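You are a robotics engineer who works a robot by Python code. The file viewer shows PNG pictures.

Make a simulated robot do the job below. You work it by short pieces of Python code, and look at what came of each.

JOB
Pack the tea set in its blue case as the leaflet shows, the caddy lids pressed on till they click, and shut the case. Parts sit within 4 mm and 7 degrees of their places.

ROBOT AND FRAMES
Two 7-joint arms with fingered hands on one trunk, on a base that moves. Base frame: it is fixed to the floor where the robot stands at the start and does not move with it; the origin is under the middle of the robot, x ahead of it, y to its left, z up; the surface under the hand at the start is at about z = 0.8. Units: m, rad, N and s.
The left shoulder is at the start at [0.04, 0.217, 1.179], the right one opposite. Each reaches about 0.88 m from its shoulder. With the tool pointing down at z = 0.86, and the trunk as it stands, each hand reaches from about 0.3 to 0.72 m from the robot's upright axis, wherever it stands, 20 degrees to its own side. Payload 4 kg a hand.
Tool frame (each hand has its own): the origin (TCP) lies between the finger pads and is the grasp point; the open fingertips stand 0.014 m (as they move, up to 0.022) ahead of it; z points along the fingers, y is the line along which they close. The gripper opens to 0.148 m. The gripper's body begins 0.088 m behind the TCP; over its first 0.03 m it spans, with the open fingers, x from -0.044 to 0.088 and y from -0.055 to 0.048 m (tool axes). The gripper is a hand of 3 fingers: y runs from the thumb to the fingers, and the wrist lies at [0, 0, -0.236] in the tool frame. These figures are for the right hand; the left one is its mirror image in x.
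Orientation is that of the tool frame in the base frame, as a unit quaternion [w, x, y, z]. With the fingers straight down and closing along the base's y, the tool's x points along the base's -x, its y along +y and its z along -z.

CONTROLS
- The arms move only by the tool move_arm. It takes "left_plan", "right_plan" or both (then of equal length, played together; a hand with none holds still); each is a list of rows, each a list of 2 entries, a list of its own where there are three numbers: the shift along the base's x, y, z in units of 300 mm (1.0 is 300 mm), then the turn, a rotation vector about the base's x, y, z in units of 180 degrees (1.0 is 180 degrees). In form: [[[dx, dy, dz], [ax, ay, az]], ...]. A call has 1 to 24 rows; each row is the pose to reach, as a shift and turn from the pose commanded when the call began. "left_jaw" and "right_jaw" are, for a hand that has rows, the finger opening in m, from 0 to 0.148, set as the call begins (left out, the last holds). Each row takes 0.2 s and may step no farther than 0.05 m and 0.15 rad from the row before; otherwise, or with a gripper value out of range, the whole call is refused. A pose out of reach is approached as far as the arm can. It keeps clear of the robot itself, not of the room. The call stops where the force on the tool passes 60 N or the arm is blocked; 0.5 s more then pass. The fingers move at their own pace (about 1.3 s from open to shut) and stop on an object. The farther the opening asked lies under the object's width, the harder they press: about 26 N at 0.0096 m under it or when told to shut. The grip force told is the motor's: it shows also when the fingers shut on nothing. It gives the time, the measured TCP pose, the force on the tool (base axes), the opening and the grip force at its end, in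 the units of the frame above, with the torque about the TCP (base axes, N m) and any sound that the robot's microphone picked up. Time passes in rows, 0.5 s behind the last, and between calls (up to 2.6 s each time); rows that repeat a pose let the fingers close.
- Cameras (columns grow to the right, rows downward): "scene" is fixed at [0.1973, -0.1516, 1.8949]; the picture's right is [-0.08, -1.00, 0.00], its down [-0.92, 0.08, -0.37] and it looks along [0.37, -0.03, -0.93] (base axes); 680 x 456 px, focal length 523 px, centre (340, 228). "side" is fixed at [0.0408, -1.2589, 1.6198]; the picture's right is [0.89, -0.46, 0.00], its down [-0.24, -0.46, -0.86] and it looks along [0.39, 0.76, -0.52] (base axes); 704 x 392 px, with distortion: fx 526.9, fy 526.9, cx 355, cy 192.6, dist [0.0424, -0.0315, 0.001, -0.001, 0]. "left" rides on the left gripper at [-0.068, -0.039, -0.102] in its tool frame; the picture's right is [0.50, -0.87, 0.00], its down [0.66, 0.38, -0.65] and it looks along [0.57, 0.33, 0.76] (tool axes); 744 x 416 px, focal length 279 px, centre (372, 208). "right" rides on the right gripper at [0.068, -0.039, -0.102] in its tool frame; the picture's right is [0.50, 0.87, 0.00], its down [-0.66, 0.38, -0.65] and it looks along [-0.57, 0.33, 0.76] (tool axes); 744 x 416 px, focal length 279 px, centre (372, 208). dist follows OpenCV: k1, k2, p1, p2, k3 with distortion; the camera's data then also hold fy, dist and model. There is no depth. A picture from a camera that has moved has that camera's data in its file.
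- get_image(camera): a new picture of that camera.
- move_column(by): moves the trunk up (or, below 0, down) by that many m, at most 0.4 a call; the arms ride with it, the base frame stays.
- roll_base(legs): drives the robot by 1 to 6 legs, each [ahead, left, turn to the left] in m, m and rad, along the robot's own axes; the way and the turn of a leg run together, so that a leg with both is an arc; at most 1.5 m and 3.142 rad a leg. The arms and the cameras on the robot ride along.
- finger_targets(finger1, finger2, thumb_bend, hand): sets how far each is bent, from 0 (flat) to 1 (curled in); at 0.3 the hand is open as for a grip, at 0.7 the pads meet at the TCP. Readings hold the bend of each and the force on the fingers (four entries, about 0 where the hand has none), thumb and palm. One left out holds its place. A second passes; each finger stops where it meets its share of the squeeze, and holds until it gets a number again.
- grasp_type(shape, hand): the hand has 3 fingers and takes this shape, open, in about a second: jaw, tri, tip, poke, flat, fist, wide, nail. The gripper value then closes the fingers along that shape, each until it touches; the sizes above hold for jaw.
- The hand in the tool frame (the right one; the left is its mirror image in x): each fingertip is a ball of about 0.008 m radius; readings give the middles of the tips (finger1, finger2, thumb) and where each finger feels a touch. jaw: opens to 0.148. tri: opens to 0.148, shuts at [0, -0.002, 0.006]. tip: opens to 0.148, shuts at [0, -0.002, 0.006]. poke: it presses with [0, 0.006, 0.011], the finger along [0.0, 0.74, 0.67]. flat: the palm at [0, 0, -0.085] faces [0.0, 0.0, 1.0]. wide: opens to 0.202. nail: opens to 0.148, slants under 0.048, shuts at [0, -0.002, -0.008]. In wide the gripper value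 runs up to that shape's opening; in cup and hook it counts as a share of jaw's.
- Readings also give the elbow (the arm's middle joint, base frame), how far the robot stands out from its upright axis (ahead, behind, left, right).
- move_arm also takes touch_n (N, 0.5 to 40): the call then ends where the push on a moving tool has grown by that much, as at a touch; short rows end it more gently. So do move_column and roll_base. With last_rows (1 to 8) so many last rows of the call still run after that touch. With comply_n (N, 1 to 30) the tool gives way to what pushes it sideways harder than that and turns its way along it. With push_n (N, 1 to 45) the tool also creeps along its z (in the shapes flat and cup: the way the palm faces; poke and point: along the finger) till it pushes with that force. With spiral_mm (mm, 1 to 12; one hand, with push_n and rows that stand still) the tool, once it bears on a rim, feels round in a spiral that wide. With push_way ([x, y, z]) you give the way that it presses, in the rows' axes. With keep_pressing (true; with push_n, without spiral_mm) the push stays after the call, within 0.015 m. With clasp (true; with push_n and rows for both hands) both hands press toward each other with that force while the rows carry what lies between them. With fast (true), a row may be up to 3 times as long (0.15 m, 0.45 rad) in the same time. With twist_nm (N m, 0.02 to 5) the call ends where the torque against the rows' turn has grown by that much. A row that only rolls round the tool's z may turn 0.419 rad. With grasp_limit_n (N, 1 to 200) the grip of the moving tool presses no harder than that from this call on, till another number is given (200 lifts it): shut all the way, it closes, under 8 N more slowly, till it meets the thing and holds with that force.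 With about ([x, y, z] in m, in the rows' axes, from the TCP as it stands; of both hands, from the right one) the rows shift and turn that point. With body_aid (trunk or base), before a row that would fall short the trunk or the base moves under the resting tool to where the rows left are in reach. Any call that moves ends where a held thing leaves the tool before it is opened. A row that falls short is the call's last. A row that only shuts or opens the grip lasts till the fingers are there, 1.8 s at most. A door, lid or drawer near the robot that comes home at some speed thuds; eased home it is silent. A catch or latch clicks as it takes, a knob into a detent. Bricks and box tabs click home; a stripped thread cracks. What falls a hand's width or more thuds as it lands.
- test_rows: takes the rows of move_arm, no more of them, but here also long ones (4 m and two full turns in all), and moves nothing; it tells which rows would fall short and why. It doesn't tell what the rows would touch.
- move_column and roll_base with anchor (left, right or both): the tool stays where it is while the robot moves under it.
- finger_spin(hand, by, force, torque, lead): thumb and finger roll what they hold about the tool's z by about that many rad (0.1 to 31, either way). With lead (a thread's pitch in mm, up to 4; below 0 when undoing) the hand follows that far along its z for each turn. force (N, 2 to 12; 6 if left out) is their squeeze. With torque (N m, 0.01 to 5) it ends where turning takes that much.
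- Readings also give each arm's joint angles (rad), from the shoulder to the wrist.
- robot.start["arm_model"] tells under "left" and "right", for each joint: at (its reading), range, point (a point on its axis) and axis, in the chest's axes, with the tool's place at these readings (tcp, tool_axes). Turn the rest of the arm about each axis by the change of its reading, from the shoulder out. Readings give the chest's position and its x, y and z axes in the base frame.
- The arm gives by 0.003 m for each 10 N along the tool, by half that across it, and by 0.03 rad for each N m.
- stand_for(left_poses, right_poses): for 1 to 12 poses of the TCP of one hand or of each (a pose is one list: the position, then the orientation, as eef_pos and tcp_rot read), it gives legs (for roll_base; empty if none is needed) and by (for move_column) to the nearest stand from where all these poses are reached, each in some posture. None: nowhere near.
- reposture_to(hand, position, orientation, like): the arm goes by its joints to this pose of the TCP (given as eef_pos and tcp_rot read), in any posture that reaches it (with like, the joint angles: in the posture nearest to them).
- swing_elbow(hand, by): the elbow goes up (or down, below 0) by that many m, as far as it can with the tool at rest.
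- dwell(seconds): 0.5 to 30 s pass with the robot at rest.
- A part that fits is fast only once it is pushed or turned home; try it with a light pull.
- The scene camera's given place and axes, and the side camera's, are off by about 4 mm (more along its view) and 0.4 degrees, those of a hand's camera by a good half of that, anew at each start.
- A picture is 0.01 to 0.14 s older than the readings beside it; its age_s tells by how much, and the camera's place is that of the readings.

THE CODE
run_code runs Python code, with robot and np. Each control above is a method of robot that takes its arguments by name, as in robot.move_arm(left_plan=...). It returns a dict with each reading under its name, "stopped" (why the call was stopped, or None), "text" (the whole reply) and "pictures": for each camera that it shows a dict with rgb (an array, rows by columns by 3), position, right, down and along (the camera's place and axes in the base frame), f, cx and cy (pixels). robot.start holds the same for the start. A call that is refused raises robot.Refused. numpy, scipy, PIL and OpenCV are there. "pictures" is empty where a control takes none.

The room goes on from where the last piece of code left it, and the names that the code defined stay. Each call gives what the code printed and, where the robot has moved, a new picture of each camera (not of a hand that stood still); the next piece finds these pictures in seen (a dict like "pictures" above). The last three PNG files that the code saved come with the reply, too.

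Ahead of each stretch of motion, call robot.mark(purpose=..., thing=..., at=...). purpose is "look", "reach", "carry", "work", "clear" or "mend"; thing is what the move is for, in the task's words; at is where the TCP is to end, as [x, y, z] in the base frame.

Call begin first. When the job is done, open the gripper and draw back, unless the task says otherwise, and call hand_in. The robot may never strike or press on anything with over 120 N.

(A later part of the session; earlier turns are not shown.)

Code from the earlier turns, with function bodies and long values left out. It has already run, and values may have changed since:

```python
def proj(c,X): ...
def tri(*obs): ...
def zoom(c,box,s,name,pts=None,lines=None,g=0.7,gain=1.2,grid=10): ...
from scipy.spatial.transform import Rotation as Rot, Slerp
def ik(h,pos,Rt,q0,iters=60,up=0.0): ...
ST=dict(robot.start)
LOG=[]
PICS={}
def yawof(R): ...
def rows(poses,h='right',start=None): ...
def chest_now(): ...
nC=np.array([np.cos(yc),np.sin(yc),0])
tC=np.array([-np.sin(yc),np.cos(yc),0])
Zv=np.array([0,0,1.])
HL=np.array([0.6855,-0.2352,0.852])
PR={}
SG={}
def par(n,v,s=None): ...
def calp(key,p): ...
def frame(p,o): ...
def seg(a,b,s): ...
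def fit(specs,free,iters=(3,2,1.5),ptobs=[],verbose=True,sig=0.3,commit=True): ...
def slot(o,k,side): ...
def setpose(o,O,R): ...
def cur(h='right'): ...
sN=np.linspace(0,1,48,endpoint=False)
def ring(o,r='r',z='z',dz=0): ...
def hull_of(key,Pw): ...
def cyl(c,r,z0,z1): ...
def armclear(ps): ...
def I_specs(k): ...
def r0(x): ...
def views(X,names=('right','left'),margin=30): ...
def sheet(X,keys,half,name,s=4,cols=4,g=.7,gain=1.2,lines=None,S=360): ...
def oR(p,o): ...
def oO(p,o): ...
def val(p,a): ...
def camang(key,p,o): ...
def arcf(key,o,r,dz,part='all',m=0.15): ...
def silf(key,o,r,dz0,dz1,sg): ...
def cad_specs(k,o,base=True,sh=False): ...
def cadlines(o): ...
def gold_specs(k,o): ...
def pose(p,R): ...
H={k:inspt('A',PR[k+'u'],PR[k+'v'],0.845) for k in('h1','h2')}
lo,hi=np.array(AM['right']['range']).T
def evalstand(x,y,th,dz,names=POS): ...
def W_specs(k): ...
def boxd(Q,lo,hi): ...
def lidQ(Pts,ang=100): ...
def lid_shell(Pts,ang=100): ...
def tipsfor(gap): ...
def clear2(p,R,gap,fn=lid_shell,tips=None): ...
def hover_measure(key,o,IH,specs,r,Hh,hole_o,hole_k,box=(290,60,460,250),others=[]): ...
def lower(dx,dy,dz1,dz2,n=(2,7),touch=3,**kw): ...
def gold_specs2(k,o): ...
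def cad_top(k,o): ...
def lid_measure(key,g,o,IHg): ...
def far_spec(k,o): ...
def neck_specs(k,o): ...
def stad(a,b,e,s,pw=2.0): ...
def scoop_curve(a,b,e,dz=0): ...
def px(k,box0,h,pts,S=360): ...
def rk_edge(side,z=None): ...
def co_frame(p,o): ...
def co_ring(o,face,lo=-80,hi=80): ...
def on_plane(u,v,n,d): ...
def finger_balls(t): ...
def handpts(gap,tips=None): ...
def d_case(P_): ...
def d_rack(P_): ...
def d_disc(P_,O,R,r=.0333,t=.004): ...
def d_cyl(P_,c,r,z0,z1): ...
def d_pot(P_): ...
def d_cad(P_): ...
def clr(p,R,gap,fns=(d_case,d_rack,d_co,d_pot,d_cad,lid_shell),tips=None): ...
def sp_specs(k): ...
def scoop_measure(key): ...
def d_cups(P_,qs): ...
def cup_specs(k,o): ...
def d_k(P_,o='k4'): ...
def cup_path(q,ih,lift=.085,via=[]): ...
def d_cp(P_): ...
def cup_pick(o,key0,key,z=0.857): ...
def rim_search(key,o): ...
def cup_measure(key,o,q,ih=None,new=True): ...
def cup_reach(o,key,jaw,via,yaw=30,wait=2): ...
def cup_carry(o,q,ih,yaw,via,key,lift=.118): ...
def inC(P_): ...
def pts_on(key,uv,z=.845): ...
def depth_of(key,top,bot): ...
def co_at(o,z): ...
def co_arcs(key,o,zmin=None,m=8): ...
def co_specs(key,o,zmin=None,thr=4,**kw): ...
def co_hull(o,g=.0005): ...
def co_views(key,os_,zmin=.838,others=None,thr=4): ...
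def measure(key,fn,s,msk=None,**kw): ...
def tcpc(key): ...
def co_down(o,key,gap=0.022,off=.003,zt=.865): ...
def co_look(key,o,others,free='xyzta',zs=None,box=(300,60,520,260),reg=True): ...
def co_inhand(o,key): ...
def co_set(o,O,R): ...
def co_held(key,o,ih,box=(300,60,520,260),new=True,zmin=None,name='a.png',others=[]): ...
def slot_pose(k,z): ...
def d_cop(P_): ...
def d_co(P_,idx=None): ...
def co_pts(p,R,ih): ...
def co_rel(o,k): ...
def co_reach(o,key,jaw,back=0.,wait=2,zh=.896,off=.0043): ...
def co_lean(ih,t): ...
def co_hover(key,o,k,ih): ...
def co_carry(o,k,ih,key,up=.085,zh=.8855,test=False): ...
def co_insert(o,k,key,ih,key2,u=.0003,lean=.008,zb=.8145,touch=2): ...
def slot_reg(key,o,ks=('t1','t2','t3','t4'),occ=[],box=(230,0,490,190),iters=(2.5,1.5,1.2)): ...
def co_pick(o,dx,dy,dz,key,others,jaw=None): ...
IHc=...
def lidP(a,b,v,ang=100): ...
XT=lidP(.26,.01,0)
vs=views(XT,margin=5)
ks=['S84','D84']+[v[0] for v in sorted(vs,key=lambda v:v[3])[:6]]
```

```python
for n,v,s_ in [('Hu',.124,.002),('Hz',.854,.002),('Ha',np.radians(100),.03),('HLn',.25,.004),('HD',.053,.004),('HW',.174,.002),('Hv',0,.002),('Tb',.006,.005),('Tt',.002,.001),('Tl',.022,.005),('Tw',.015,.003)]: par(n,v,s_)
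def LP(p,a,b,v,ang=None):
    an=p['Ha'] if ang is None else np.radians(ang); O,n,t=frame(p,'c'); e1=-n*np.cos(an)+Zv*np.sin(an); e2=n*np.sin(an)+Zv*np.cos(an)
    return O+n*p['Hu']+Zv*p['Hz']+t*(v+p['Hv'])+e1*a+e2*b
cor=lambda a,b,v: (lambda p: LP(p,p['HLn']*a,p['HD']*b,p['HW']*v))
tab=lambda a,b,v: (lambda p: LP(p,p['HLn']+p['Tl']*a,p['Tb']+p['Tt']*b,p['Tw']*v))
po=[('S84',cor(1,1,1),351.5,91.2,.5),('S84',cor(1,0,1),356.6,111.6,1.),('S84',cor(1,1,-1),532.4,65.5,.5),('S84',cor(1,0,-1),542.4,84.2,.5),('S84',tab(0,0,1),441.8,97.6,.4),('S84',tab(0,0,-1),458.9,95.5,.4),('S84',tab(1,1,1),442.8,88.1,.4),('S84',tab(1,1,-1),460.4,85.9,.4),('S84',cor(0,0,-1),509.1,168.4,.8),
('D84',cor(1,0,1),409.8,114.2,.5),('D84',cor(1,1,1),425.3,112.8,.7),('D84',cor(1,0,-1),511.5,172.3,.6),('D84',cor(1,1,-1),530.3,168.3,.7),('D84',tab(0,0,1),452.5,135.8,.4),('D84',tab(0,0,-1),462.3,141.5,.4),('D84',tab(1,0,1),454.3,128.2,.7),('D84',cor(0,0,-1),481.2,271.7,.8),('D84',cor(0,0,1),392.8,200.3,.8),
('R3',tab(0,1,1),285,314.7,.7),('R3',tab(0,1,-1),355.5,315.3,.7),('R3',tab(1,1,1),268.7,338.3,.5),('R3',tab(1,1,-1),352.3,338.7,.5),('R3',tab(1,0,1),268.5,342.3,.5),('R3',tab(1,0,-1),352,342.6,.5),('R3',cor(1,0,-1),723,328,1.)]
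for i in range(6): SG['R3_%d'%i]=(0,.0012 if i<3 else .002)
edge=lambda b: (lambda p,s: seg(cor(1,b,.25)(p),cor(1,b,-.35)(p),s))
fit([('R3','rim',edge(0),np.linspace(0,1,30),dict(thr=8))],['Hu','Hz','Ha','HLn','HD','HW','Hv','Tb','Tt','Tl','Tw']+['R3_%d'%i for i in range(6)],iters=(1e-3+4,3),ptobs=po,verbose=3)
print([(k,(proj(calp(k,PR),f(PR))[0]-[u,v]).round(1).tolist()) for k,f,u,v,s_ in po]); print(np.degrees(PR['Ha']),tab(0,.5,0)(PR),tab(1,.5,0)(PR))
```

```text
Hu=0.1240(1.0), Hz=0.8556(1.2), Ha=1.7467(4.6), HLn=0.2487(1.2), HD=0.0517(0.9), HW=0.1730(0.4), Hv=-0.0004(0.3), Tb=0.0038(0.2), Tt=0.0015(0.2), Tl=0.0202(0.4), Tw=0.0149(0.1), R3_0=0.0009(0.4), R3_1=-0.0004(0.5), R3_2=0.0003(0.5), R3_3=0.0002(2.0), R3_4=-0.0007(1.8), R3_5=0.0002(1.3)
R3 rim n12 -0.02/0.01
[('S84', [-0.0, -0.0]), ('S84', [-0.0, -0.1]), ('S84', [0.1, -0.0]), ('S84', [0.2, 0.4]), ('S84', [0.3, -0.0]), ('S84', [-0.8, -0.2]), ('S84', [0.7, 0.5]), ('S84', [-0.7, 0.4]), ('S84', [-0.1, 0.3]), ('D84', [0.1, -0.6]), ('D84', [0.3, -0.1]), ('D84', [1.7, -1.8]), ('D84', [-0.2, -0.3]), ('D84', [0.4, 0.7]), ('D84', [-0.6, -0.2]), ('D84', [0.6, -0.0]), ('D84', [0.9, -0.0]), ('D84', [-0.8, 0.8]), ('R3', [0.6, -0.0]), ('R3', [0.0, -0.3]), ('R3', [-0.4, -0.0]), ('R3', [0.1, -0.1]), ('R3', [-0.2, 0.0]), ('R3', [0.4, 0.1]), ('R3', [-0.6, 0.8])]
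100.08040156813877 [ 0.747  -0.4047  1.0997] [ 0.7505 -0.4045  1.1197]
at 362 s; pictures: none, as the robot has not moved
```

```python
CK={'q1':'k2','q2':'k4','q3':'k3','q4':'k1'}
keys=['R99','R100','R103','R104','R107','R108']
for q,o in CK.items():
    setpose(o,np.r_[H[q][:2],.869],Rot.identity()); sp=[]
    for k in keys:
        u,v=proj(calp(k,PR),oO(PR,o))[0]
        if -20<u<700 and -30<v<400: sp+=[(k,'rim',ring(o),sN,dict(thr=3,mode='dark'))]
    PR[o+'r']=.0248; SG[o+'rx']=(0,.1); SG[o+'ry']=(0,.1); SG[o+'z']=None; SG[o+'x']=None; SG[o+'y']=None
    fit(sp,[o+a for a in('x','y','z','rx','ry')],iters=(8,5,3,2),verbose=2); print(q,((oO(PR,o)-H[q])*1000).round(1),'tilt deg',np.degrees(np.hypot(PR[o+'rx'],PR[o+'ry'])).round(1))
c=calp('R107',PR); s=np.linspace(0,1,50)
zoom(PICS['R107'],(60,0,420,260),4,'a.png',grid=20,lines=[proj(c,ring(o)(PR,s)) for o in CK.values()])
zoom(PICS['R95'],(0,80,340,360),5,'b.png',grid=20)
zoom(PICS['R103'],(30,110,380,360),5,'c.png',grid=20)
```

```text
k2x=0.6677(0.0), k2y=-0.5442(0.0), k2z=0.8690(0.0), k2rx=0.0000(100.0), k2ry=0.0000(100.0)

q1 [ 0.  0. 24.] tilt deg 0.0
k4x=0.6608(0.2), k4y=-0.4779(0.3), k4z=0.8704(0.4), k4rx=-0.0253(4.7), k4ry=0.0090(4.1)
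R99 rim n21 0.13/0.16; R103 rim n45 -0.29/0.43; R104 rim n28 -0.23/0.47; R107 rim n47 -0.25/0.53; R108 rim n39 0.04/0.80
q2 [-1.4 -1.4 25.4] tilt deg 1.5
k3x=0.5982(0.1), k3y=-0.5515(0.1), k3z=0.8701(0.3), k3rx=0.0538(10.6), k3ry=0.0516(5.4)
R99 rim n18 -0.03/0.40; R100 rim n20 -0.13/0.25; R103 rim n24 -0.01/0.07; R104 rim n25 0.09/0.25; R107 rim n34 0.20/0.39; R108 rim n27 0.08/0.54
q3 [-1.6 -1.8 25.1] tilt deg 4.3
k1x=0.5940(0.1), k1y=-0.4849(0.2), k1z=0.8710(0.3), k1rx=0.0090(5.3), k1ry=0.0222(6.0)
R99 rim n42 0.11/1.14; R100 rim n48 -0.03/0.73; R103 rim n39 0.20/0.35; R104 rim n30 0.32/0.42; R107 rim n26 0.01/0.16; R108 rim n16 -0.19/0.82
q4 [-0.2 -3.  26. ] tilt deg 1.4
at 362 s; pictures: a.png, b.png, c.png
```

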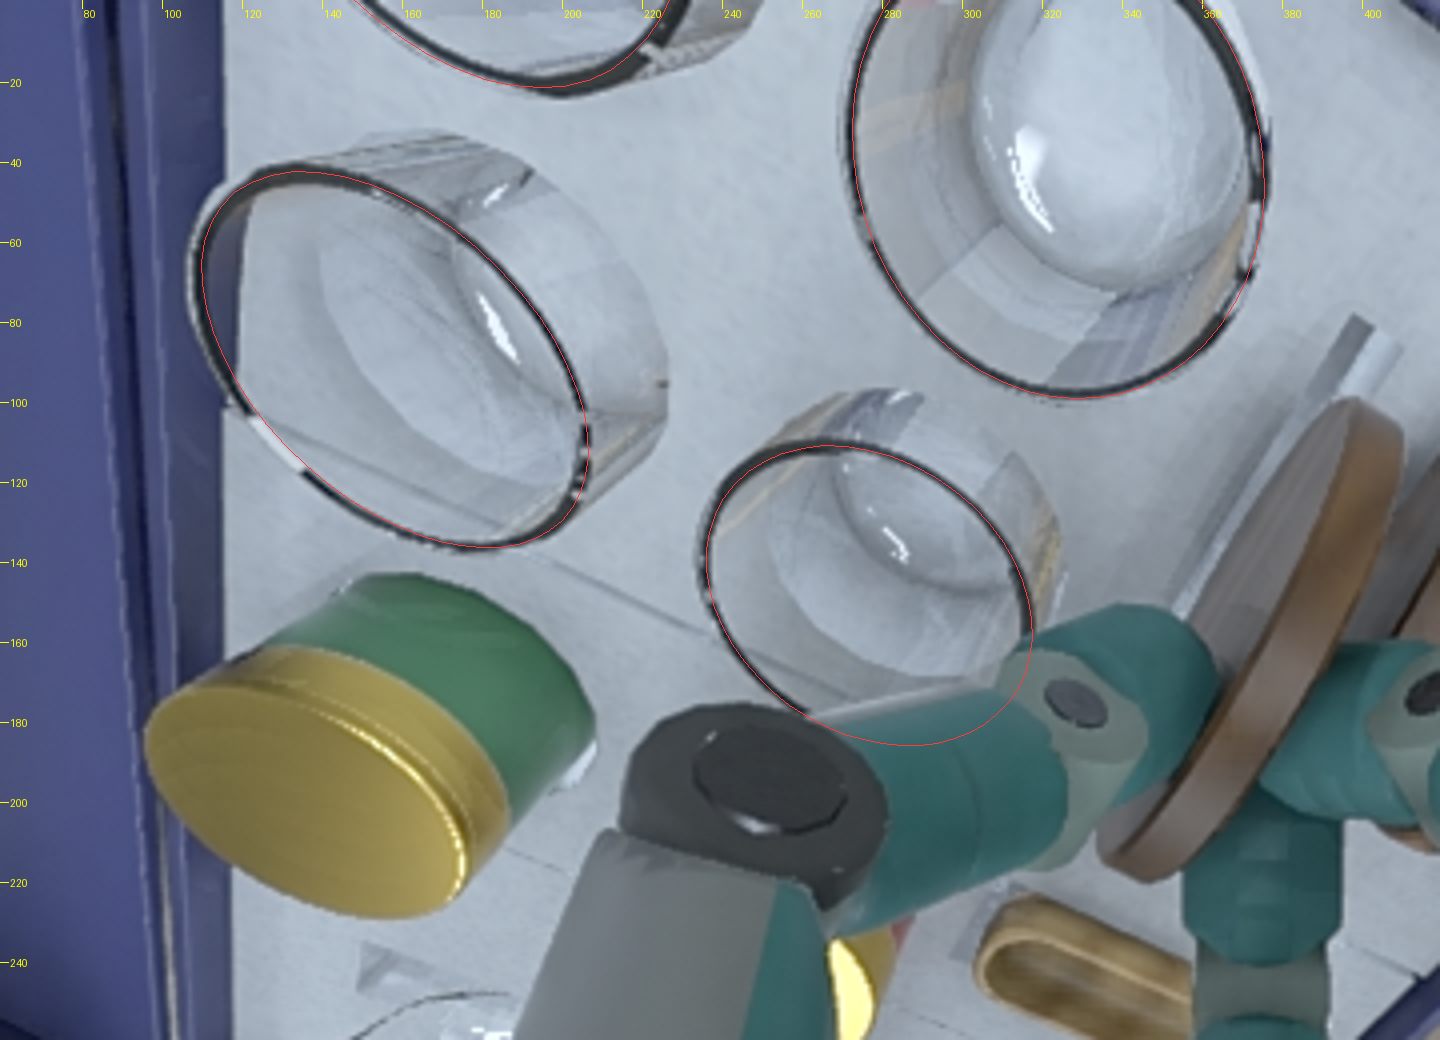

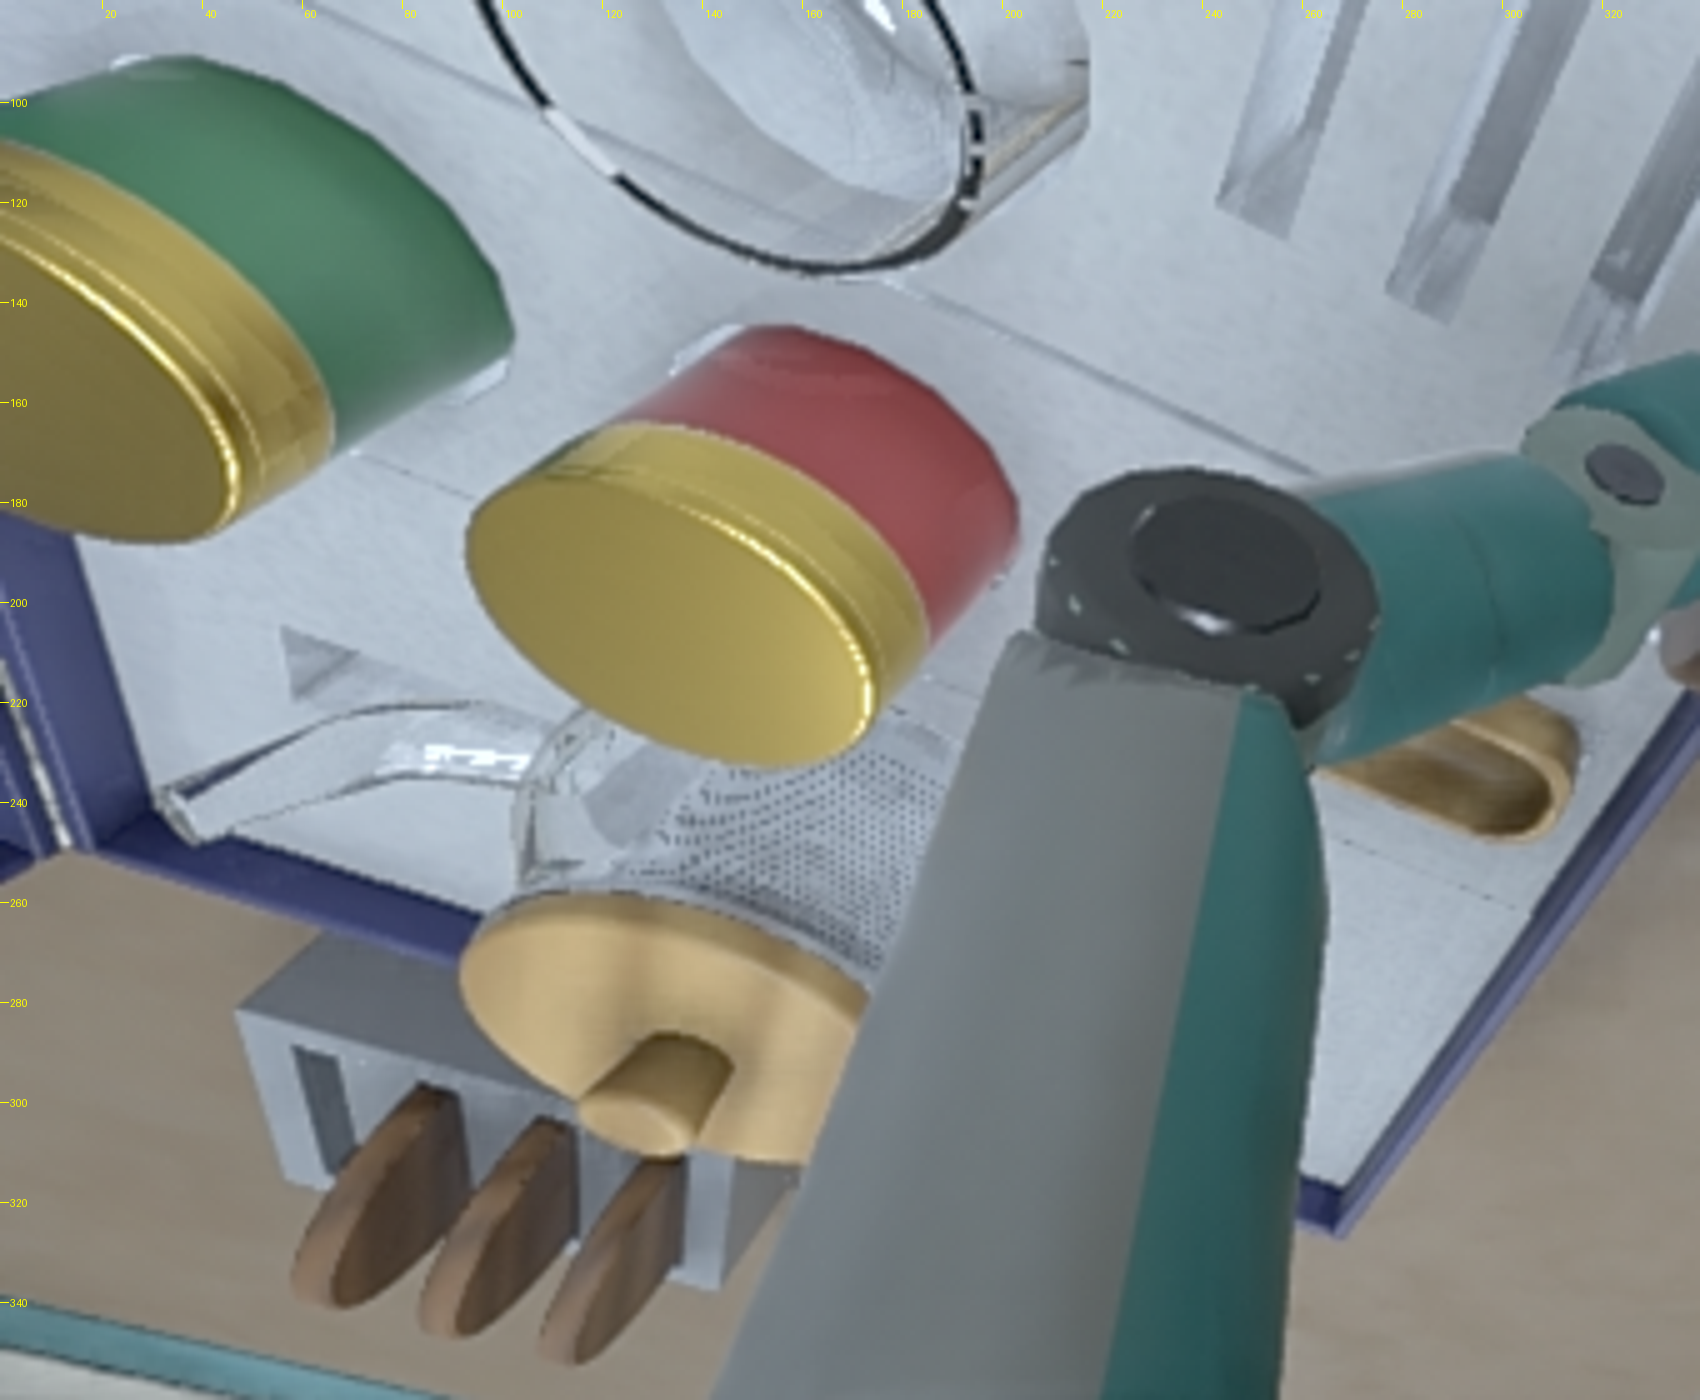

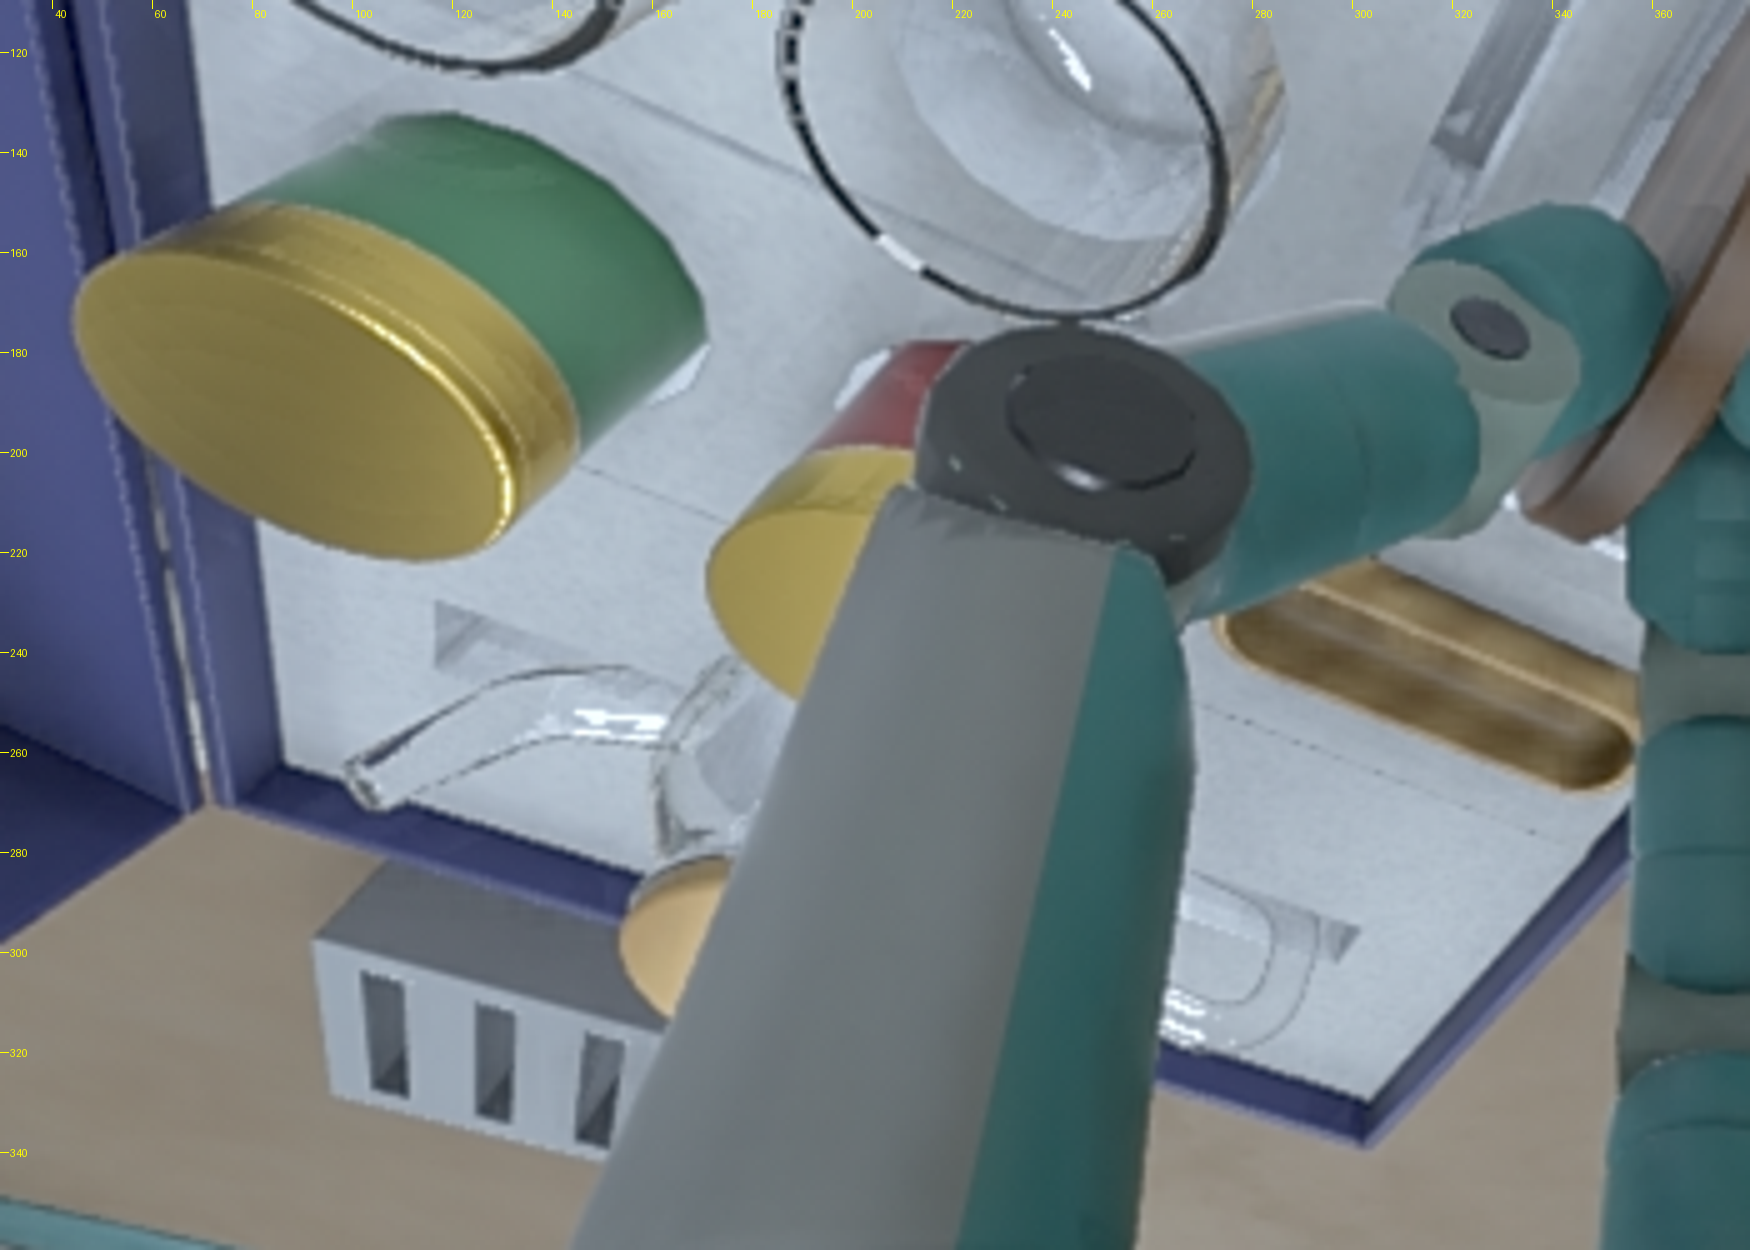

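```python
for q,o in CK.items():
    setpose(o,np.r_[H[q][:2],.8695],Rot.identity()); sp=[]
    for k in ['S84','S88','D105','D88']:
        if k=='S84' and q=='q4': continue
        PICS[k]['selfmask']=False; PICS[k].pop('mask',None)
        sp+=[(k,'rim',ring(o),sN,dict(thr=2,mode='dark'))]
    fit(sp,[o+a for a in('x','y','z')],iters=(2,1.5,1.2),verbose=0); print(q,((oO(PR,o)-H[q])*1000).round(1))
print([k for k in PR if k[:2] in('wl','pl','po','kn','in','p_')][:60])
print(tri((calp('R95',PR),126.3,304.2),(calp('S84',PR),399.4,231.8)))
zoom(PICS['D105'],(335,195,405,250),16,'a.png',grid=10); zoom(PICS['S84'],(370,195,430,290),10,'b.png',grid=10)
# inner face of the lid's top plate
c=calp('S84',PR); s=np.linspace(0,1,2)
zoom(PICS['S84'],(345,140,530,195),8,'c.png',grid=10,lines=[proj(c,seg(LP(PR,.004,b,.169),LP(PR,.004,b,-.169),s)) for b in(.044,.052)])
```

```text
q1 [-0.9 -0.5 23.1]
q2 [-0.3  0.1 23.1]
q3 [-0.9 -0.5 23.1]
q4 [ 0.9 -1.6 22.9]
['infx', 'infy', 'infz', 'infr', 'infri', 'infa', 'infrx', 'infry', 'inf3_0', 'inf3_1', 'inf3_2', 'inf3_3', 'inf3_4', 'inf3_5']
(array([ 0.5669, -0.31  ,  0.9014]), [array([-1., -0.]), array([0. , 0.3])])
at 362 s; pictures: a.png, b.png, c.png
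```

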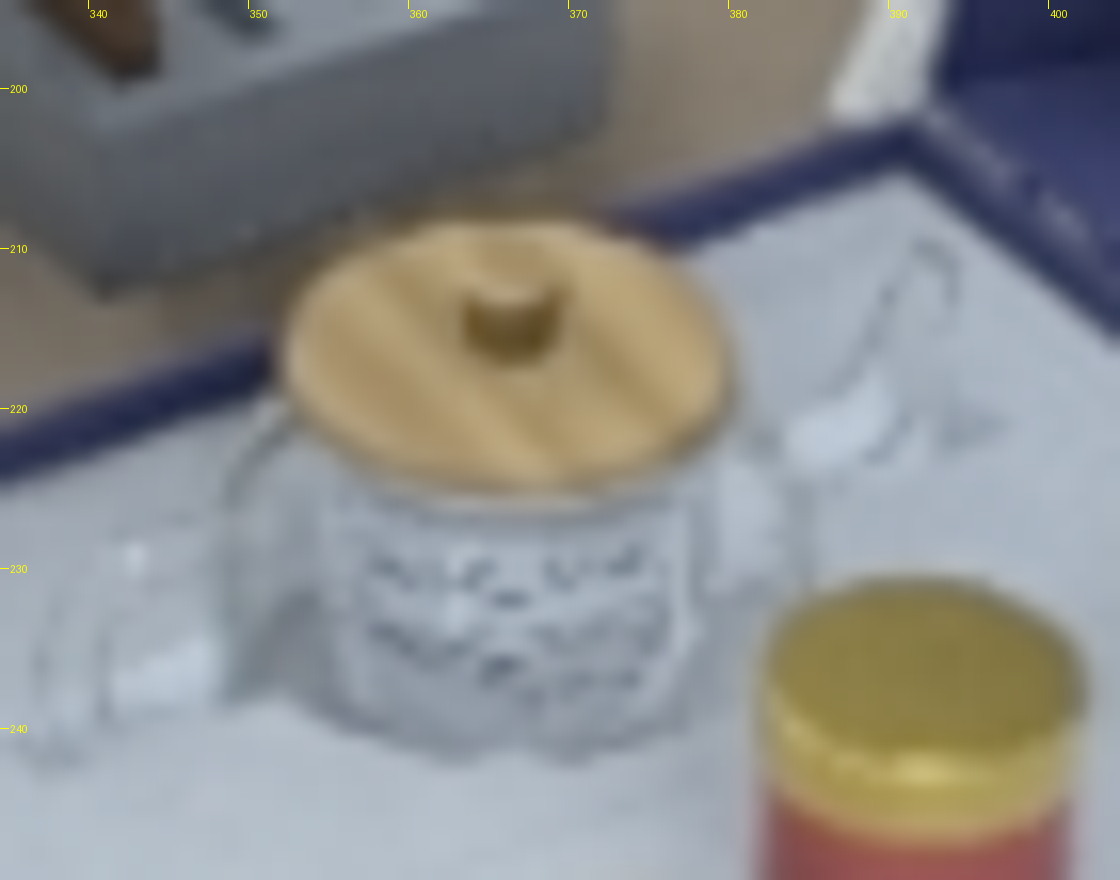

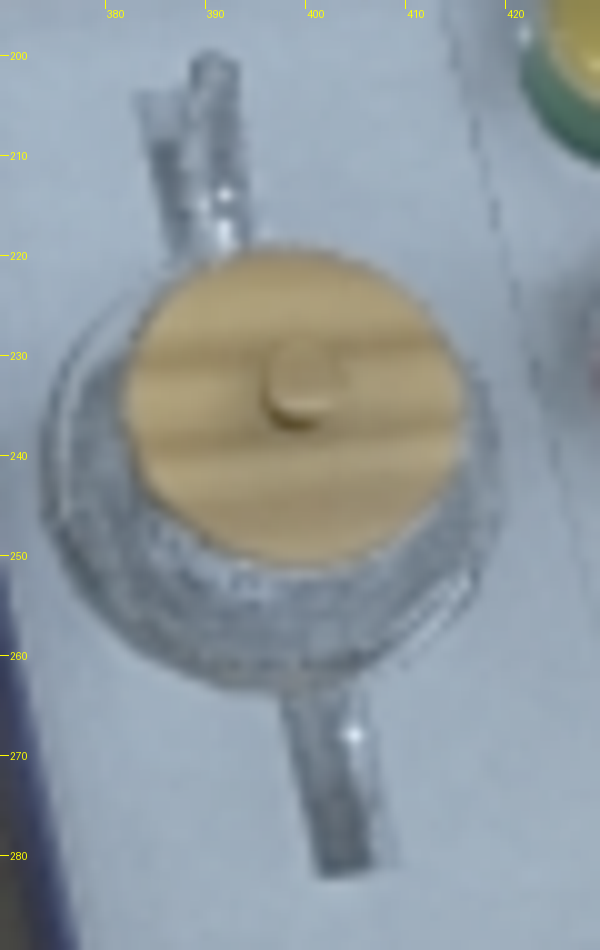

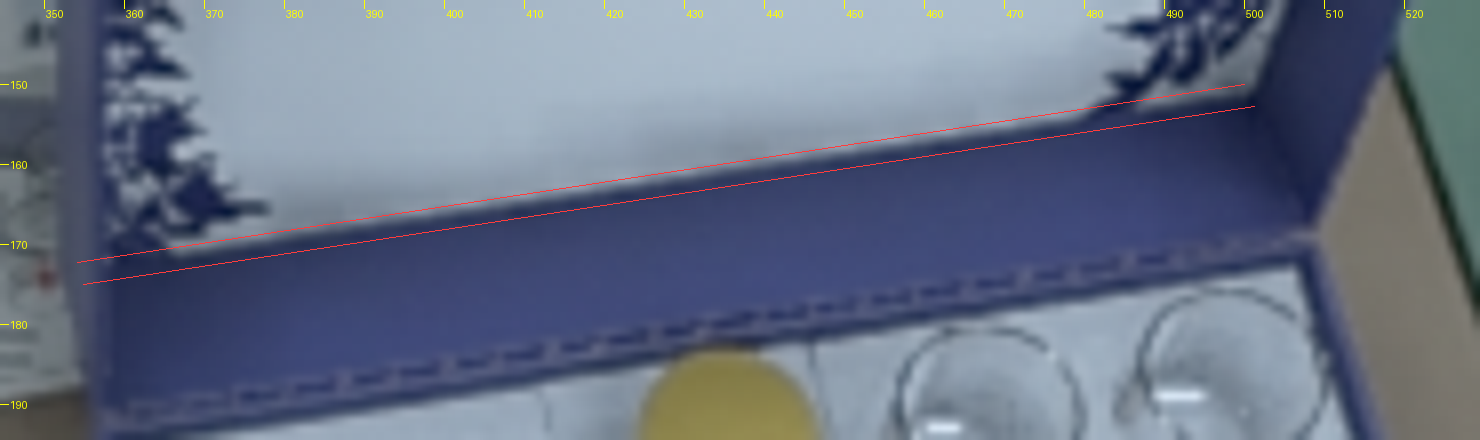

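```python
Oc,nc,tc=frame(PR,'c')
def tab_pose(ang,rho,psi=0,da=.0125,yoff=-.0025,out=0):
    """rho: hand leans toward the lid's open side (deg); psi: turn about the pinch axis"""
    an=np.radians(ang); e1=-nc*np.cos(an)+Zv*np.sin(an); e2=nc*np.sin(an)+Zv*np.cos(an)
    G=LP(PR,PR['HLn']+da,PR['Tb']+PR['Tt']/2,0,ang)
    z=-e1; y=-e2; R=Rot.from_matrix(np.stack([np.cross(y,z),y,z],1)); R=Rot.from_rotvec(-tc*np.radians(rho))*Rot.from_rotvec(e2*np.radians(psi))*R
    return G-R.apply([0,yoff,.0055+out]),R
p,R=tab_pose(100,15); print(p,R.apply([0,0,1]),R.apply([0,1,0]),yawof(R))
p,R=tab_pose(0,-15); print(p,R.apply([0,0,1]),R.apply([0,1,0]))
print(lo,hi,ST['right_joint angles'],ST['trunk travel left (down, up)'])
def arc_eval(r0,r1,psi0=0,psi1=0,dz=0,pr=True):
    c,Rc=chest_now(); c=c+[0,0,dz]; q=np.array(ST['right_joint angles'])
    for a in np.linspace(100,0,11):
        f=(100-a)/100; p,R=tab_pose(a,r0+(r1-r0)*f,psi0+(psi1-psi0)*f); q,e,er,el=ik('right',Rc.inv().apply(p-c),(Rc.inv()*R).as_matrix(),q,up=0.03)
        if pr: print(int(a),p.round(3),np.round(q,2),round(e*1000,1),round(er,3),(c+Rc.apply(el)).round(2),'wrist',(p-R.apply([0,0,.236])).round(2))
arc_eval(15,-15); arc_eval(15,-15,dz=.14)
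```

```text
[ 0.7459 -0.4048  1.1174] [ 0.0869  0.007  -0.9962] [-0.993  -0.0798 -0.0872] 94.59405731852273
[ 0.4329 -0.43    0.8591] [ 0.9628  0.0774 -0.2588] [-0.258  -0.0207 -0.9659]
[-1.1519 -0.4014 -2.5656  0.0349 -2.8623 -2.8623 -3.002 ] [2.9671 2.5656 2.5656 2.5133 2.8623 2.8623 3.002 ] [2.224, 1.901, -2.18, 1.625, -2.358, 1.831, -0.367] [-0.358, 0.148]
100 [ 0.746 -0.405  1.117] [ 2.09  0.93 -2.17  0.48 -1.98  2.06 -0.79] 0.0 0.0 [ 0.45 -0.37  1.29] wrist [ 0.73 -0.41  1.35]
90 [ 0.7   -0.409  1.122] [ 2.38  1.25 -2.17  1.16 -2.15  2.   -0.39] 0.0 0.0 [ 0.39 -0.48  1.28] wrist [ 0.65 -0.41  1.35]
80 [ 0.654 -0.412  1.118] [ 2.57  1.48 -2.16  1.55 -2.35  2.08 -0.26] 0.0 0.0 [ 0.35 -0.53  1.23] wrist [ 0.58 -0.42  1.34]
70 [ 0.61  -0.416  1.106] [ 2.45  1.68 -1.9   1.85 -2.52  2.16 -0.22] 0.0 0.0 [ 0.31 -0.55  1.17] wrist [ 0.51 -0.42  1.32]
60 [ 0.568 -0.419  1.087] [ 2.22  1.87 -1.67  2.11 -2.49  2.03 -0.08] 0.0 0.0 [ 0.25 -0.58  1.14] wrist [ 0.44 -0.43  1.29]
50 [ 0.53  -0.422  1.061] [ 2.13  2.06 -1.64  2.32 -2.47  1.82  0.04] 0.0 0.0 [ 0.19 -0.59  1.11] wrist [ 0.38 -0.43  1.24]
40 [ 0.497 -0.425  1.029] [ 2.01  2.27 -1.69  2.47 -2.48  1.49  0.2 ] 0.0 0.0 [ 0.11 -0.59  1.09] wrist [ 0.32 -0.44  1.19]
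30 [ 0.47  -0.427  0.991] [ 1.83  2.44 -1.87  2.51 -2.6   1.    0.43] 6.3 0.007 [ 0.04 -0.58  1.11] wrist [ 0.28 -0.44  1.13]
20 [ 0.45  -0.429  0.95 ] [ 1.84  2.57 -2.12  2.5  -2.86  0.72  0.6 ] 4.4 0.019 [-0.   -0.56  1.09] wrist [ 0.24 -0.45  1.06]
10 [ 0.438 -0.43   0.905] [ 1.87  2.57 -2.26  2.34 -2.86  0.4   0.64] 27.7 0.122 [-0.   -0.56  1.08] wrist [ 0.22 -0.45  0.99]
0 [ 0.433 -0.43   0.859] [ 1.97  2.57 -2.41  2.13 -2.86  0.09  0.65] 45.3 0.2 [ 0.01 -0.55  1.05] wrist [ 0.21 -0.45  0.92]
100 [ 0.746 -0.405  1.117] [ 1.89  1.09 -2.17  0.79 -1.75  1.65 -0.44] 0.0 0.0 [ 0.45 -0.42  1.37] wrist [ 0.73 -0.41  1.35]
90 [ 0.7   -0.409  1.122] [ 2.1   1.37 -2.17  1.31 -1.99  1.58 -0.12] 0.0 0.0 [ 0.39 -0.5   1.36] wrist [ 0.65 -0.41  1.35]
80 [ 0.654 -0.412  1.118] [ 2.21  1.6  -2.15  1.66 -2.22  1.6   0.03] 0.0 0.0 [ 0.33 -0.54  1.32] wrist [ 0.58 -0.42  1.34]
70 [ 0.61  -0.416  1.106] [ 2.21  1.81 -2.09  1.94 -2.39  1.61  0.11] 0.0 0.0 [ 0.27 -0.57  1.28] wrist [ 0.51 -0.42  1.32]
60 [ 0.568 -0.419  1.087] [ 2.06  1.99 -2.01  2.15 -2.49  1.45  0.25] 0.0 0.0 [ 0.21 -0.59  1.26] wrist [ 0.44 -0.43  1.29]
50 [ 0.53  -0.422  1.061] [ 1.93  2.14 -2.06  2.29 -2.62  1.19  0.43] 0.0 0.0 [ 0.15 -0.59  1.25] wrist [ 0.38 -0.43  1.24]
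40 [ 0.497 -0.425  1.029] [ 2.03  2.36 -2.24  2.35 -2.8   1.04  0.42] 0.0 0.0 [ 0.08 -0.57  1.2 ] wrist [ 0.32 -0.44  1.19]
30 [ 0.47  -0.427  0.991] [ 2.09  2.57 -2.37  2.31 -2.86  0.78  0.37] 2.6 0.016 [ 0.02 -0.54  1.16] wrist [ 0.28 -0.44  1.13]
20 [ 0.45  -0.429  0.95 ] [ 2.04  2.57 -2.49  2.14 -2.86  0.38  0.51] 19.4 0.097 [ 0.01 -0.54  1.17] wrist [ 0.24 -0.45  1.06]
10 [ 0.438 -0.43   0.905] [ 2.09  2.57 -2.57  1.95 -2.86  0.08  0.58] 47.9 0.152 [ 0.02 -0.54  1.16] wrist [ 0.22 -0.45  0.99]
0 [ 0.433 -0.43   0.859] [ 2.11  2.57 -2.57  1.85 -2.25 -0.14  0.02] 110.6 0.13 [ 0.02 -0.54  1.15] wrist [ 0.21 -0.45  0.92]
at 362 s; pictures: none, as the robot has not moved
```

```python
def arc_margin(r0,r1,psi0=0,psi1=0,dz=0,base=None,up=.03):
    c,Rc=chest_now(); c=c+[0,0,dz]
    if base is not None: Rc=Rot.from_euler('z',base[2],degrees=True); c=np.array([base[0],base[1],1.186+dz])+Rc.apply([0.006,0,0])
    q=np.array(ST['right_joint angles']); out=[]
    for a in np.linspace(100,0,11):
        f=(100-a)/100; p,R=tab_pose(a,r0+(r1-r0)*f,psi0+(psi1-psi0)*f); q,e,er,el=ik('right',Rc.inv().apply(p-c),(Rc.inv()*R).as_matrix(),q,up=up,iters=30)
        out.append(min((q-lo).min(),(hi-q).min()) if e<1e-3 and er<.01 else -e*10-er)
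    return np.round(out,2),q.round(2)
for r1 in(-15,-25,-35):
    for psi1 in(-25,0,25):
        for dz in(0,-.06):
            print(r1,psi1,dz,*arc_margin(18,r1,0,psi1,dz), (lambda p,R:(p-R.apply([0,0,.236])).round(2))(*tab_pose(0,r1,psi1)))
```

```text
-15 -25 0 [ 0.4   0.4   0.4   0.19  0.17  0.06 -0.3  -0.54 -0.63 -0.93 -1.36] [ 2.19  2.57 -2.27  2.31 -2.86  0.84  0.32] [ 0.22 -0.34  0.91]
-15 -25 -0.06 [ 0.2   0.5   0.35  0.12  0.12  0.12 -0.23 -0.66 -0.81 -0.87 -1.18] [ 2.21  2.57 -2.09  2.51 -2.86  1.17  0.27] [ 0.22 -0.34  0.91]
-15 0 0 [ 0.4   0.4   0.4   0.32  0.31  0.18  0.04 -0.07 -0.08 -0.41 -0.65] [ 1.97  2.57 -2.41  2.13 -2.86  0.09  0.65] [ 0.21 -0.45  0.92]
-15 0 -0.06 [ 0.2   0.52  0.4   0.26  0.27  0.23  0.06 -0.13 -0.2  -0.32 -0.6 ] [ 1.88  2.57 -2.26  2.3  -2.86  0.26  0.68] [ 0.21 -0.45  0.92]
-15 25 0 [0.4  0.4  0.4  0.4  0.4  0.33 0.17 0.03 0.06 0.02 0.04] [ 1.88  2.53 -2.49  1.9  -0.01  0.54 -2.42] [ 0.24 -0.55  0.91]
-15 25 -0.06 [0.2  0.54 0.4  0.39 0.39 0.38 0.25 0.08 0.02 0.01 0.04] [ 1.73  2.53 -2.33  2.05  0.07  0.47 -2.36] [ 0.24 -0.55  0.91]
-25 -25 0 [ 0.4   0.4   0.4   0.2   0.16  0.12 -0.17 -0.46 -0.59 -0.71 -1.04] [ 2.15  2.57 -2.22  2.39 -2.86  1.07  0.27] [ 0.23 -0.34  0.95]
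-25 -25 -0.06 [ 0.2   0.49  0.37  0.12  0.1   0.18 -0.07 -0.51 -0.75 -0.76 -0.88] [ 2.16  2.57 -2.06  2.51 -2.86  1.29  0.23] [ 0.23 -0.34  0.95]
-25 0 0 [ 0.4   0.4   0.4   0.33  0.31  0.23  0.08 -0.02 -0.04 -0.16 -0.39] [ 1.91  2.57 -2.37  2.25 -2.86  0.35  0.6 ] [ 0.22 -0.45  0.96]
-25 0 -0.06 [ 0.2   0.51  0.4   0.26  0.25  0.29  0.11 -0.04 -0.18 -0.12 -0.32] [ 1.82  2.57 -2.21  2.41 -2.86  0.5   0.65] [ 0.22 -0.45  0.96]
-25 25 0 [0.4  0.4  0.4  0.4  0.4  0.38 0.24 0.03 0.07 0.07 0.04] [ 1.85  2.53 -2.38  1.98 -0.5   0.41 -1.75] [ 0.25 -0.55  0.95]
-25 25 -0.06 [0.2  0.53 0.4  0.39 0.38 0.4  0.3  0.17 0.01 0.04 0.04] [ 1.7   2.53 -2.21  2.11 -0.5   0.37 -1.61] [ 0.25 -0.55  0.95]
-35 -25 0 [ 0.4   0.4   0.4   0.21  0.15  0.18 -0.02 -0.39 -0.49 -0.56 -0.81] [ 2.16  2.57 -2.17  2.44 -2.86  1.31  0.16] [ 0.25 -0.34  0.98]
-35 -25 -0.06 [ 0.2   0.48  0.38  0.14  0.07  0.22  0.04 -0.34 -0.68 -0.73 -0.7 ] [ 2.14  2.57 -2.04  2.51 -2.86  1.41  0.16] [ 0.25 -0.34  0.98]
-35 0 0 [ 0.4   0.4   0.4   0.33  0.3   0.29  0.13  0.03 -0.03  0.   -0.14] [ 1.9   2.57 -2.33  2.35 -2.86  0.63  0.52] [ 0.24 -0.45  1.  ]
-35 0 -0.06 [ 0.2   0.5   0.4   0.26  0.22  0.33  0.18  0.04 -0.11 -0.14 -0.03] [ 1.8   2.57 -2.17  2.5  -2.86  0.75  0.58] [ 0.24 -0.45  1.  ]
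-35 25 0 [0.4  0.4  0.4  0.4  0.4  0.4  0.32 0.12 0.04 0.1  0.1 ] [ 1.76  2.47 -2.3   2.04 -0.93  0.39 -1.17] [ 0.27 -0.55  0.98]
-35 25 -0.06 [0.2  0.52 0.41 0.38 0.36 0.39 0.35 0.25 0.06 0.04 0.08] [ 1.65  2.49 -2.1   2.14 -1.03  0.43 -0.96] [ 0.27 -0.55  0.98]
at 362 s; pictures: none, as the robot has not moved
```

```python
import time; t0=time.time(); res=[]
for by in(-.065,-.13,-.2,-.27):
    for th in(0,10,20,29,38):
        for dz in(0,.07):
            m,q=arc_margin(20,-22,0,10,dz,(-.008,by,th)); res.append((m.min(),by,th,dz,m,q))
res.sort(key=lambda r:-r[0])
for r_ in res[:12]: print(*r_)
print(time.time()-t0); print(sorted(set((round(l['robot x, y, heading'][0],2),round(l['robot x, y, heading'][1],2),round(l['robot x, y, heading'][2],2)) for l in LOG if 'robot x, y, heading' in l)))
```

```text
0.04 -0.065 20 0 [0.39 0.4  0.4  0.4  0.41 0.3  0.16 0.08 0.09 0.1  0.04] [ 2.09  2.52 -2.52  2.19 -2.5   0.2   0.18]
0.0 -0.065 29 0 [0.41 0.4  0.4  0.37 0.35 0.26 0.14 0.04 0.05 0.   0.02] [ 1.75  2.48 -2.54  2.17 -1.36 -0.32 -0.58]
-0.24 -0.13 20 0 [ 0.39  0.4   0.4   0.4   0.39  0.17  0.01 -0.21 -0.21  0.   -0.24] [ 2.2   2.57 -2.57  2.34 -2.73  0.45  0.24]
-0.28 -0.13 0 0.07 [-0.28  0.4   0.39  0.39  0.39  0.37  0.11 -0.04 -0.06  0.1   0.34] [-0.37  0.43  0.13  2.06 -2.52  0.62 -0.44]
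-0.3 -0.065 29 0.07 [ 0.39  0.4   0.43  0.42  0.38  0.25  0.16  0.11  0.01 -0.06 -0.3 ] [ 1.97  2.57 -2.57  1.98 -2.43 -0.11  0.27]
-0.3 -0.13 29 0 [ 0.4   0.4   0.4   0.4   0.32  0.12 -0.07 -0.26 -0.22 -0.12 -0.3 ] [ 1.97  2.57 -2.49  2.28 -2.86  0.23  0.58]
-0.33 -0.065 20 0.07 [ 0.39  0.4   0.4   0.4   0.42  0.28  0.18  0.15  0.16  0.02 -0.33] [ 2.22  2.57 -2.57  2.   -1.7   0.24 -0.73]
-0.46 -0.2 10 0.07 [ 0.38  0.4   0.39  0.39  0.39  0.18 -0.07 -0.37 -0.46 -0.02  0.23] [-0.47  0.1   0.32  2.19 -2.63  0.75 -0.62]
-0.48 -0.065 38 0.07 [ 0.51  0.38  0.34  0.38  0.35  0.15  0.03  0.   -0.24  0.   -0.48] [ 1.76  2.57 -2.57  1.95 -1.93 -0.36  0.02]
-0.58 -0.13 10 0 [-0.11  0.44  0.44  0.41  0.4   0.27  0.09 -0.04 -0.16 -0.42 -0.58] [ 2.49  2.57 -2.57  2.32 -2.41  0.78 -0.29]
-0.6 -0.13 29 0.07 [ 0.39  0.4   0.4   0.44  0.27  0.1   0.   -0.06 -0.03 -0.22 -0.6 ] [ 2.03  2.57 -2.57  2.13 -2.86  0.13  0.56]
-0.68 -0.13 38 0 [ 0.5   0.36  0.25  0.31  0.28  0.1  -0.08 -0.23 -0.24 -0.5  -0.68] [ 1.77  2.57 -2.39  2.22 -2.86  0.09  0.78]
14.293472290039062
[(-0.01, -0.06, 0.51), (-0.01, -0.02, 0.96), (-0.0, -0.06, 0.21), (-0.0, -0.06, 0.29), (-0.0, -0.0, 0.0)]
at 362 s; pictures: none, as the robot has not moved
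```

```python
def arc_poses(r0,r1,psi0,psi1,angs): return [tab_pose(a,r0+(r1-r0)*(100-a)/100,psi0+(psi1-psi0)*(100-a)/100) for a in angs]
p0,R0=cur()
for r0,r1,s0,s1 in[(15,-15,0,0),(18,-25,0,0),(18,-35,0,0),(20,-25,0,15),(22,-25,10,10),(25,-25,20,20),(25,-20,15,25)]:
    ph,Rh=tab_pose(100,r0,s0,out=.03)
    ps=[(p0+[0,0,.1],R0),(np.array([.6,-.45,1.15]),Rh),(ph,Rh)]+arc_poses(r0,r1,s0,s1,np.linspace(100,0,21))
    print((r0,r1,s0,s1),robot.test_rows(right_plan=rows(ps))['text'][:900],'\n')
```

```text
(15, -15, 0, 0) right hand would fall short: row 18, 19, 20, 21, 22, 23, 24 (row 18: joint 4 at its end (1 is at the shoulder); short by 0.023 m and 0.07 rad; another posture of the arm reaches the last pose; with body_aid the robot looks for a place from which the rows are in reach)
right fingertips at the last pose, as now bent (base frame): [[0.436, -0.435, 0.852], [0.435, -0.423, 0.852], [0.442, -0.429, 0.87]] 

(18, -25, 0, 0) right hand would fall short: row 18, 19, 20, 21, 22, 23, 24 (row 18: joint 4 at its end (1 is at the shoulder); short by 0.009 m and 0.017 rad; another posture of the arm reaches the last pose; with body_aid the robot looks for a place from which the rows are in reach)
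right fingertips at the last pose, as now bent (base frame): [[0.434, -0.435, 0.853], [0.433, -0.423, 0.853], [0.444, -0.429, 0.869]] 

(18, -35, 0, 0) right hand would fall short: row 20, 21, 23, 24 (row 20: joint 4 at its end (1 is at the shoulder); short by 0.023 m and 0.035 rad; another posture of the arm reaches the last pose; with body_aid the robot looks for a place from which the rows are in reach)
right fingertips at the last pose, as now bent (base frame): [[0.433, -0.436, 0.854], [0.432, -0.424, 0.854], [0.445, -0.428, 0.868]] 

(20, -25, 0, 15) every row is in reach
right fingertips at the last pose, as now bent (base frame): [[0.436, -0.435, 0.852], [0.432, -0.424, 0.853], [0.444, -0.428, 0.869]] 

(22, -25, 10, 10) every row is in reach
right fingertips at the last pose, as now bent (base frame): [[0.435, -0.435, 0.852], [0.433, -0.424, 0.853], [0.444, -0.428, 0.869]] 

(25, -25, 20, 20) every row is in reach
right fingertips at the last pose, as now bent (base frame): [[0.436, -0.435, 0.852], [0.432, -0.424, 0.854], [0.444, -0.428, 0.869]] 

(25, -20, 15, 25) every row is in reach
right fingertips at the last pose, as now bent (base frame): [[0.438, -0.435, 0.852], [0.432, -0.425, 0.853], [0.443, -0.428, 0.87]]
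at 362 s; pictures: scene, side
```

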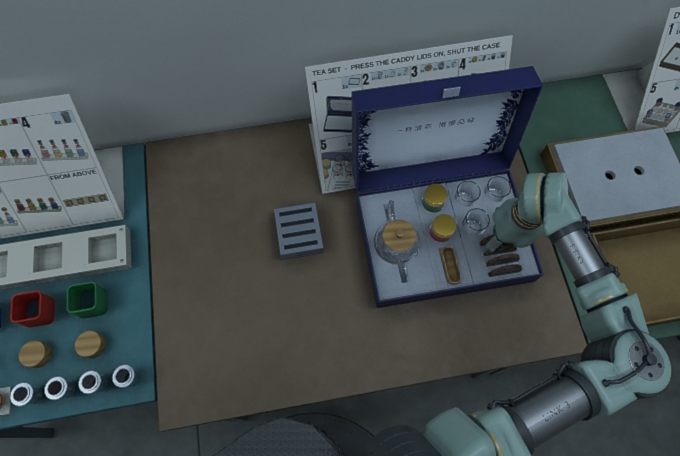

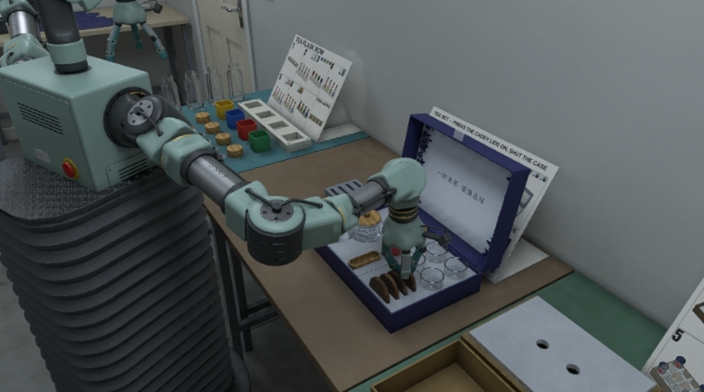

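```python
def prof(a,r0=14,r1=-24,s1=18,a1=20): f=np.clip((100-a)/(100-a1),0,1); f=f*f*(3-2*f)*.4+f*.6; return r0+(r1-r0)*f,s1*f
def arcp(a,dr=0.,**k): r_,s_=prof(a,**k); return tab_pose(a,r_,s_,da=.013+dr)
for kw in[dict(),dict(r1=-20,s1=18),dict(r1=-20,s1=14),dict(r1=-16,s1=18),dict(r1=-24,s1=12),dict(r1=-24,s1=18,a1=0),dict(r1=-20,s1=22)]:
    out=[]
    for dr in(0,.012,.025):
        ph,Rh=tab_pose(100,14,0,da=.013,out=.025)
        ps=[(p0+[0,0,.1],R0),(np.array([.64,-.45,1.15]),Rh),(ph,Rh)]+[arcp(a,dr*min(1,(100-a)/30),**kw) for a in np.linspace(100,0,20)]; ps.append((ps[-1][0]-nc*.025+[0,0,.004],ps[-1][1]))
        t=robot.test_rows(right_plan=rows(ps))['text']; out.append('ok' if 'every row' in t else t[28:130])
    print(kw,out)
```

```text
{} ['ok', 'ok', 'ok']
{'r1': -20, 's1': 18} ['ok', 'ok', 'ok']
{'r1': -20, 's1': 14} ['ok', 'ok', 'ok']
{'r1': -16, 's1': 18} ['ok', 'ok', 'ok']
{'r1': -24, 's1': 12} ['ok', 'ok', 'ok']
{'r1': -24, 's1': 18, 'a1': 0} ['ok', 'ok', 'ok']
{'r1': -20, 's1': 22} ['ok', 'ok', 'ok']
at 362 s; pictures: scene, side
```

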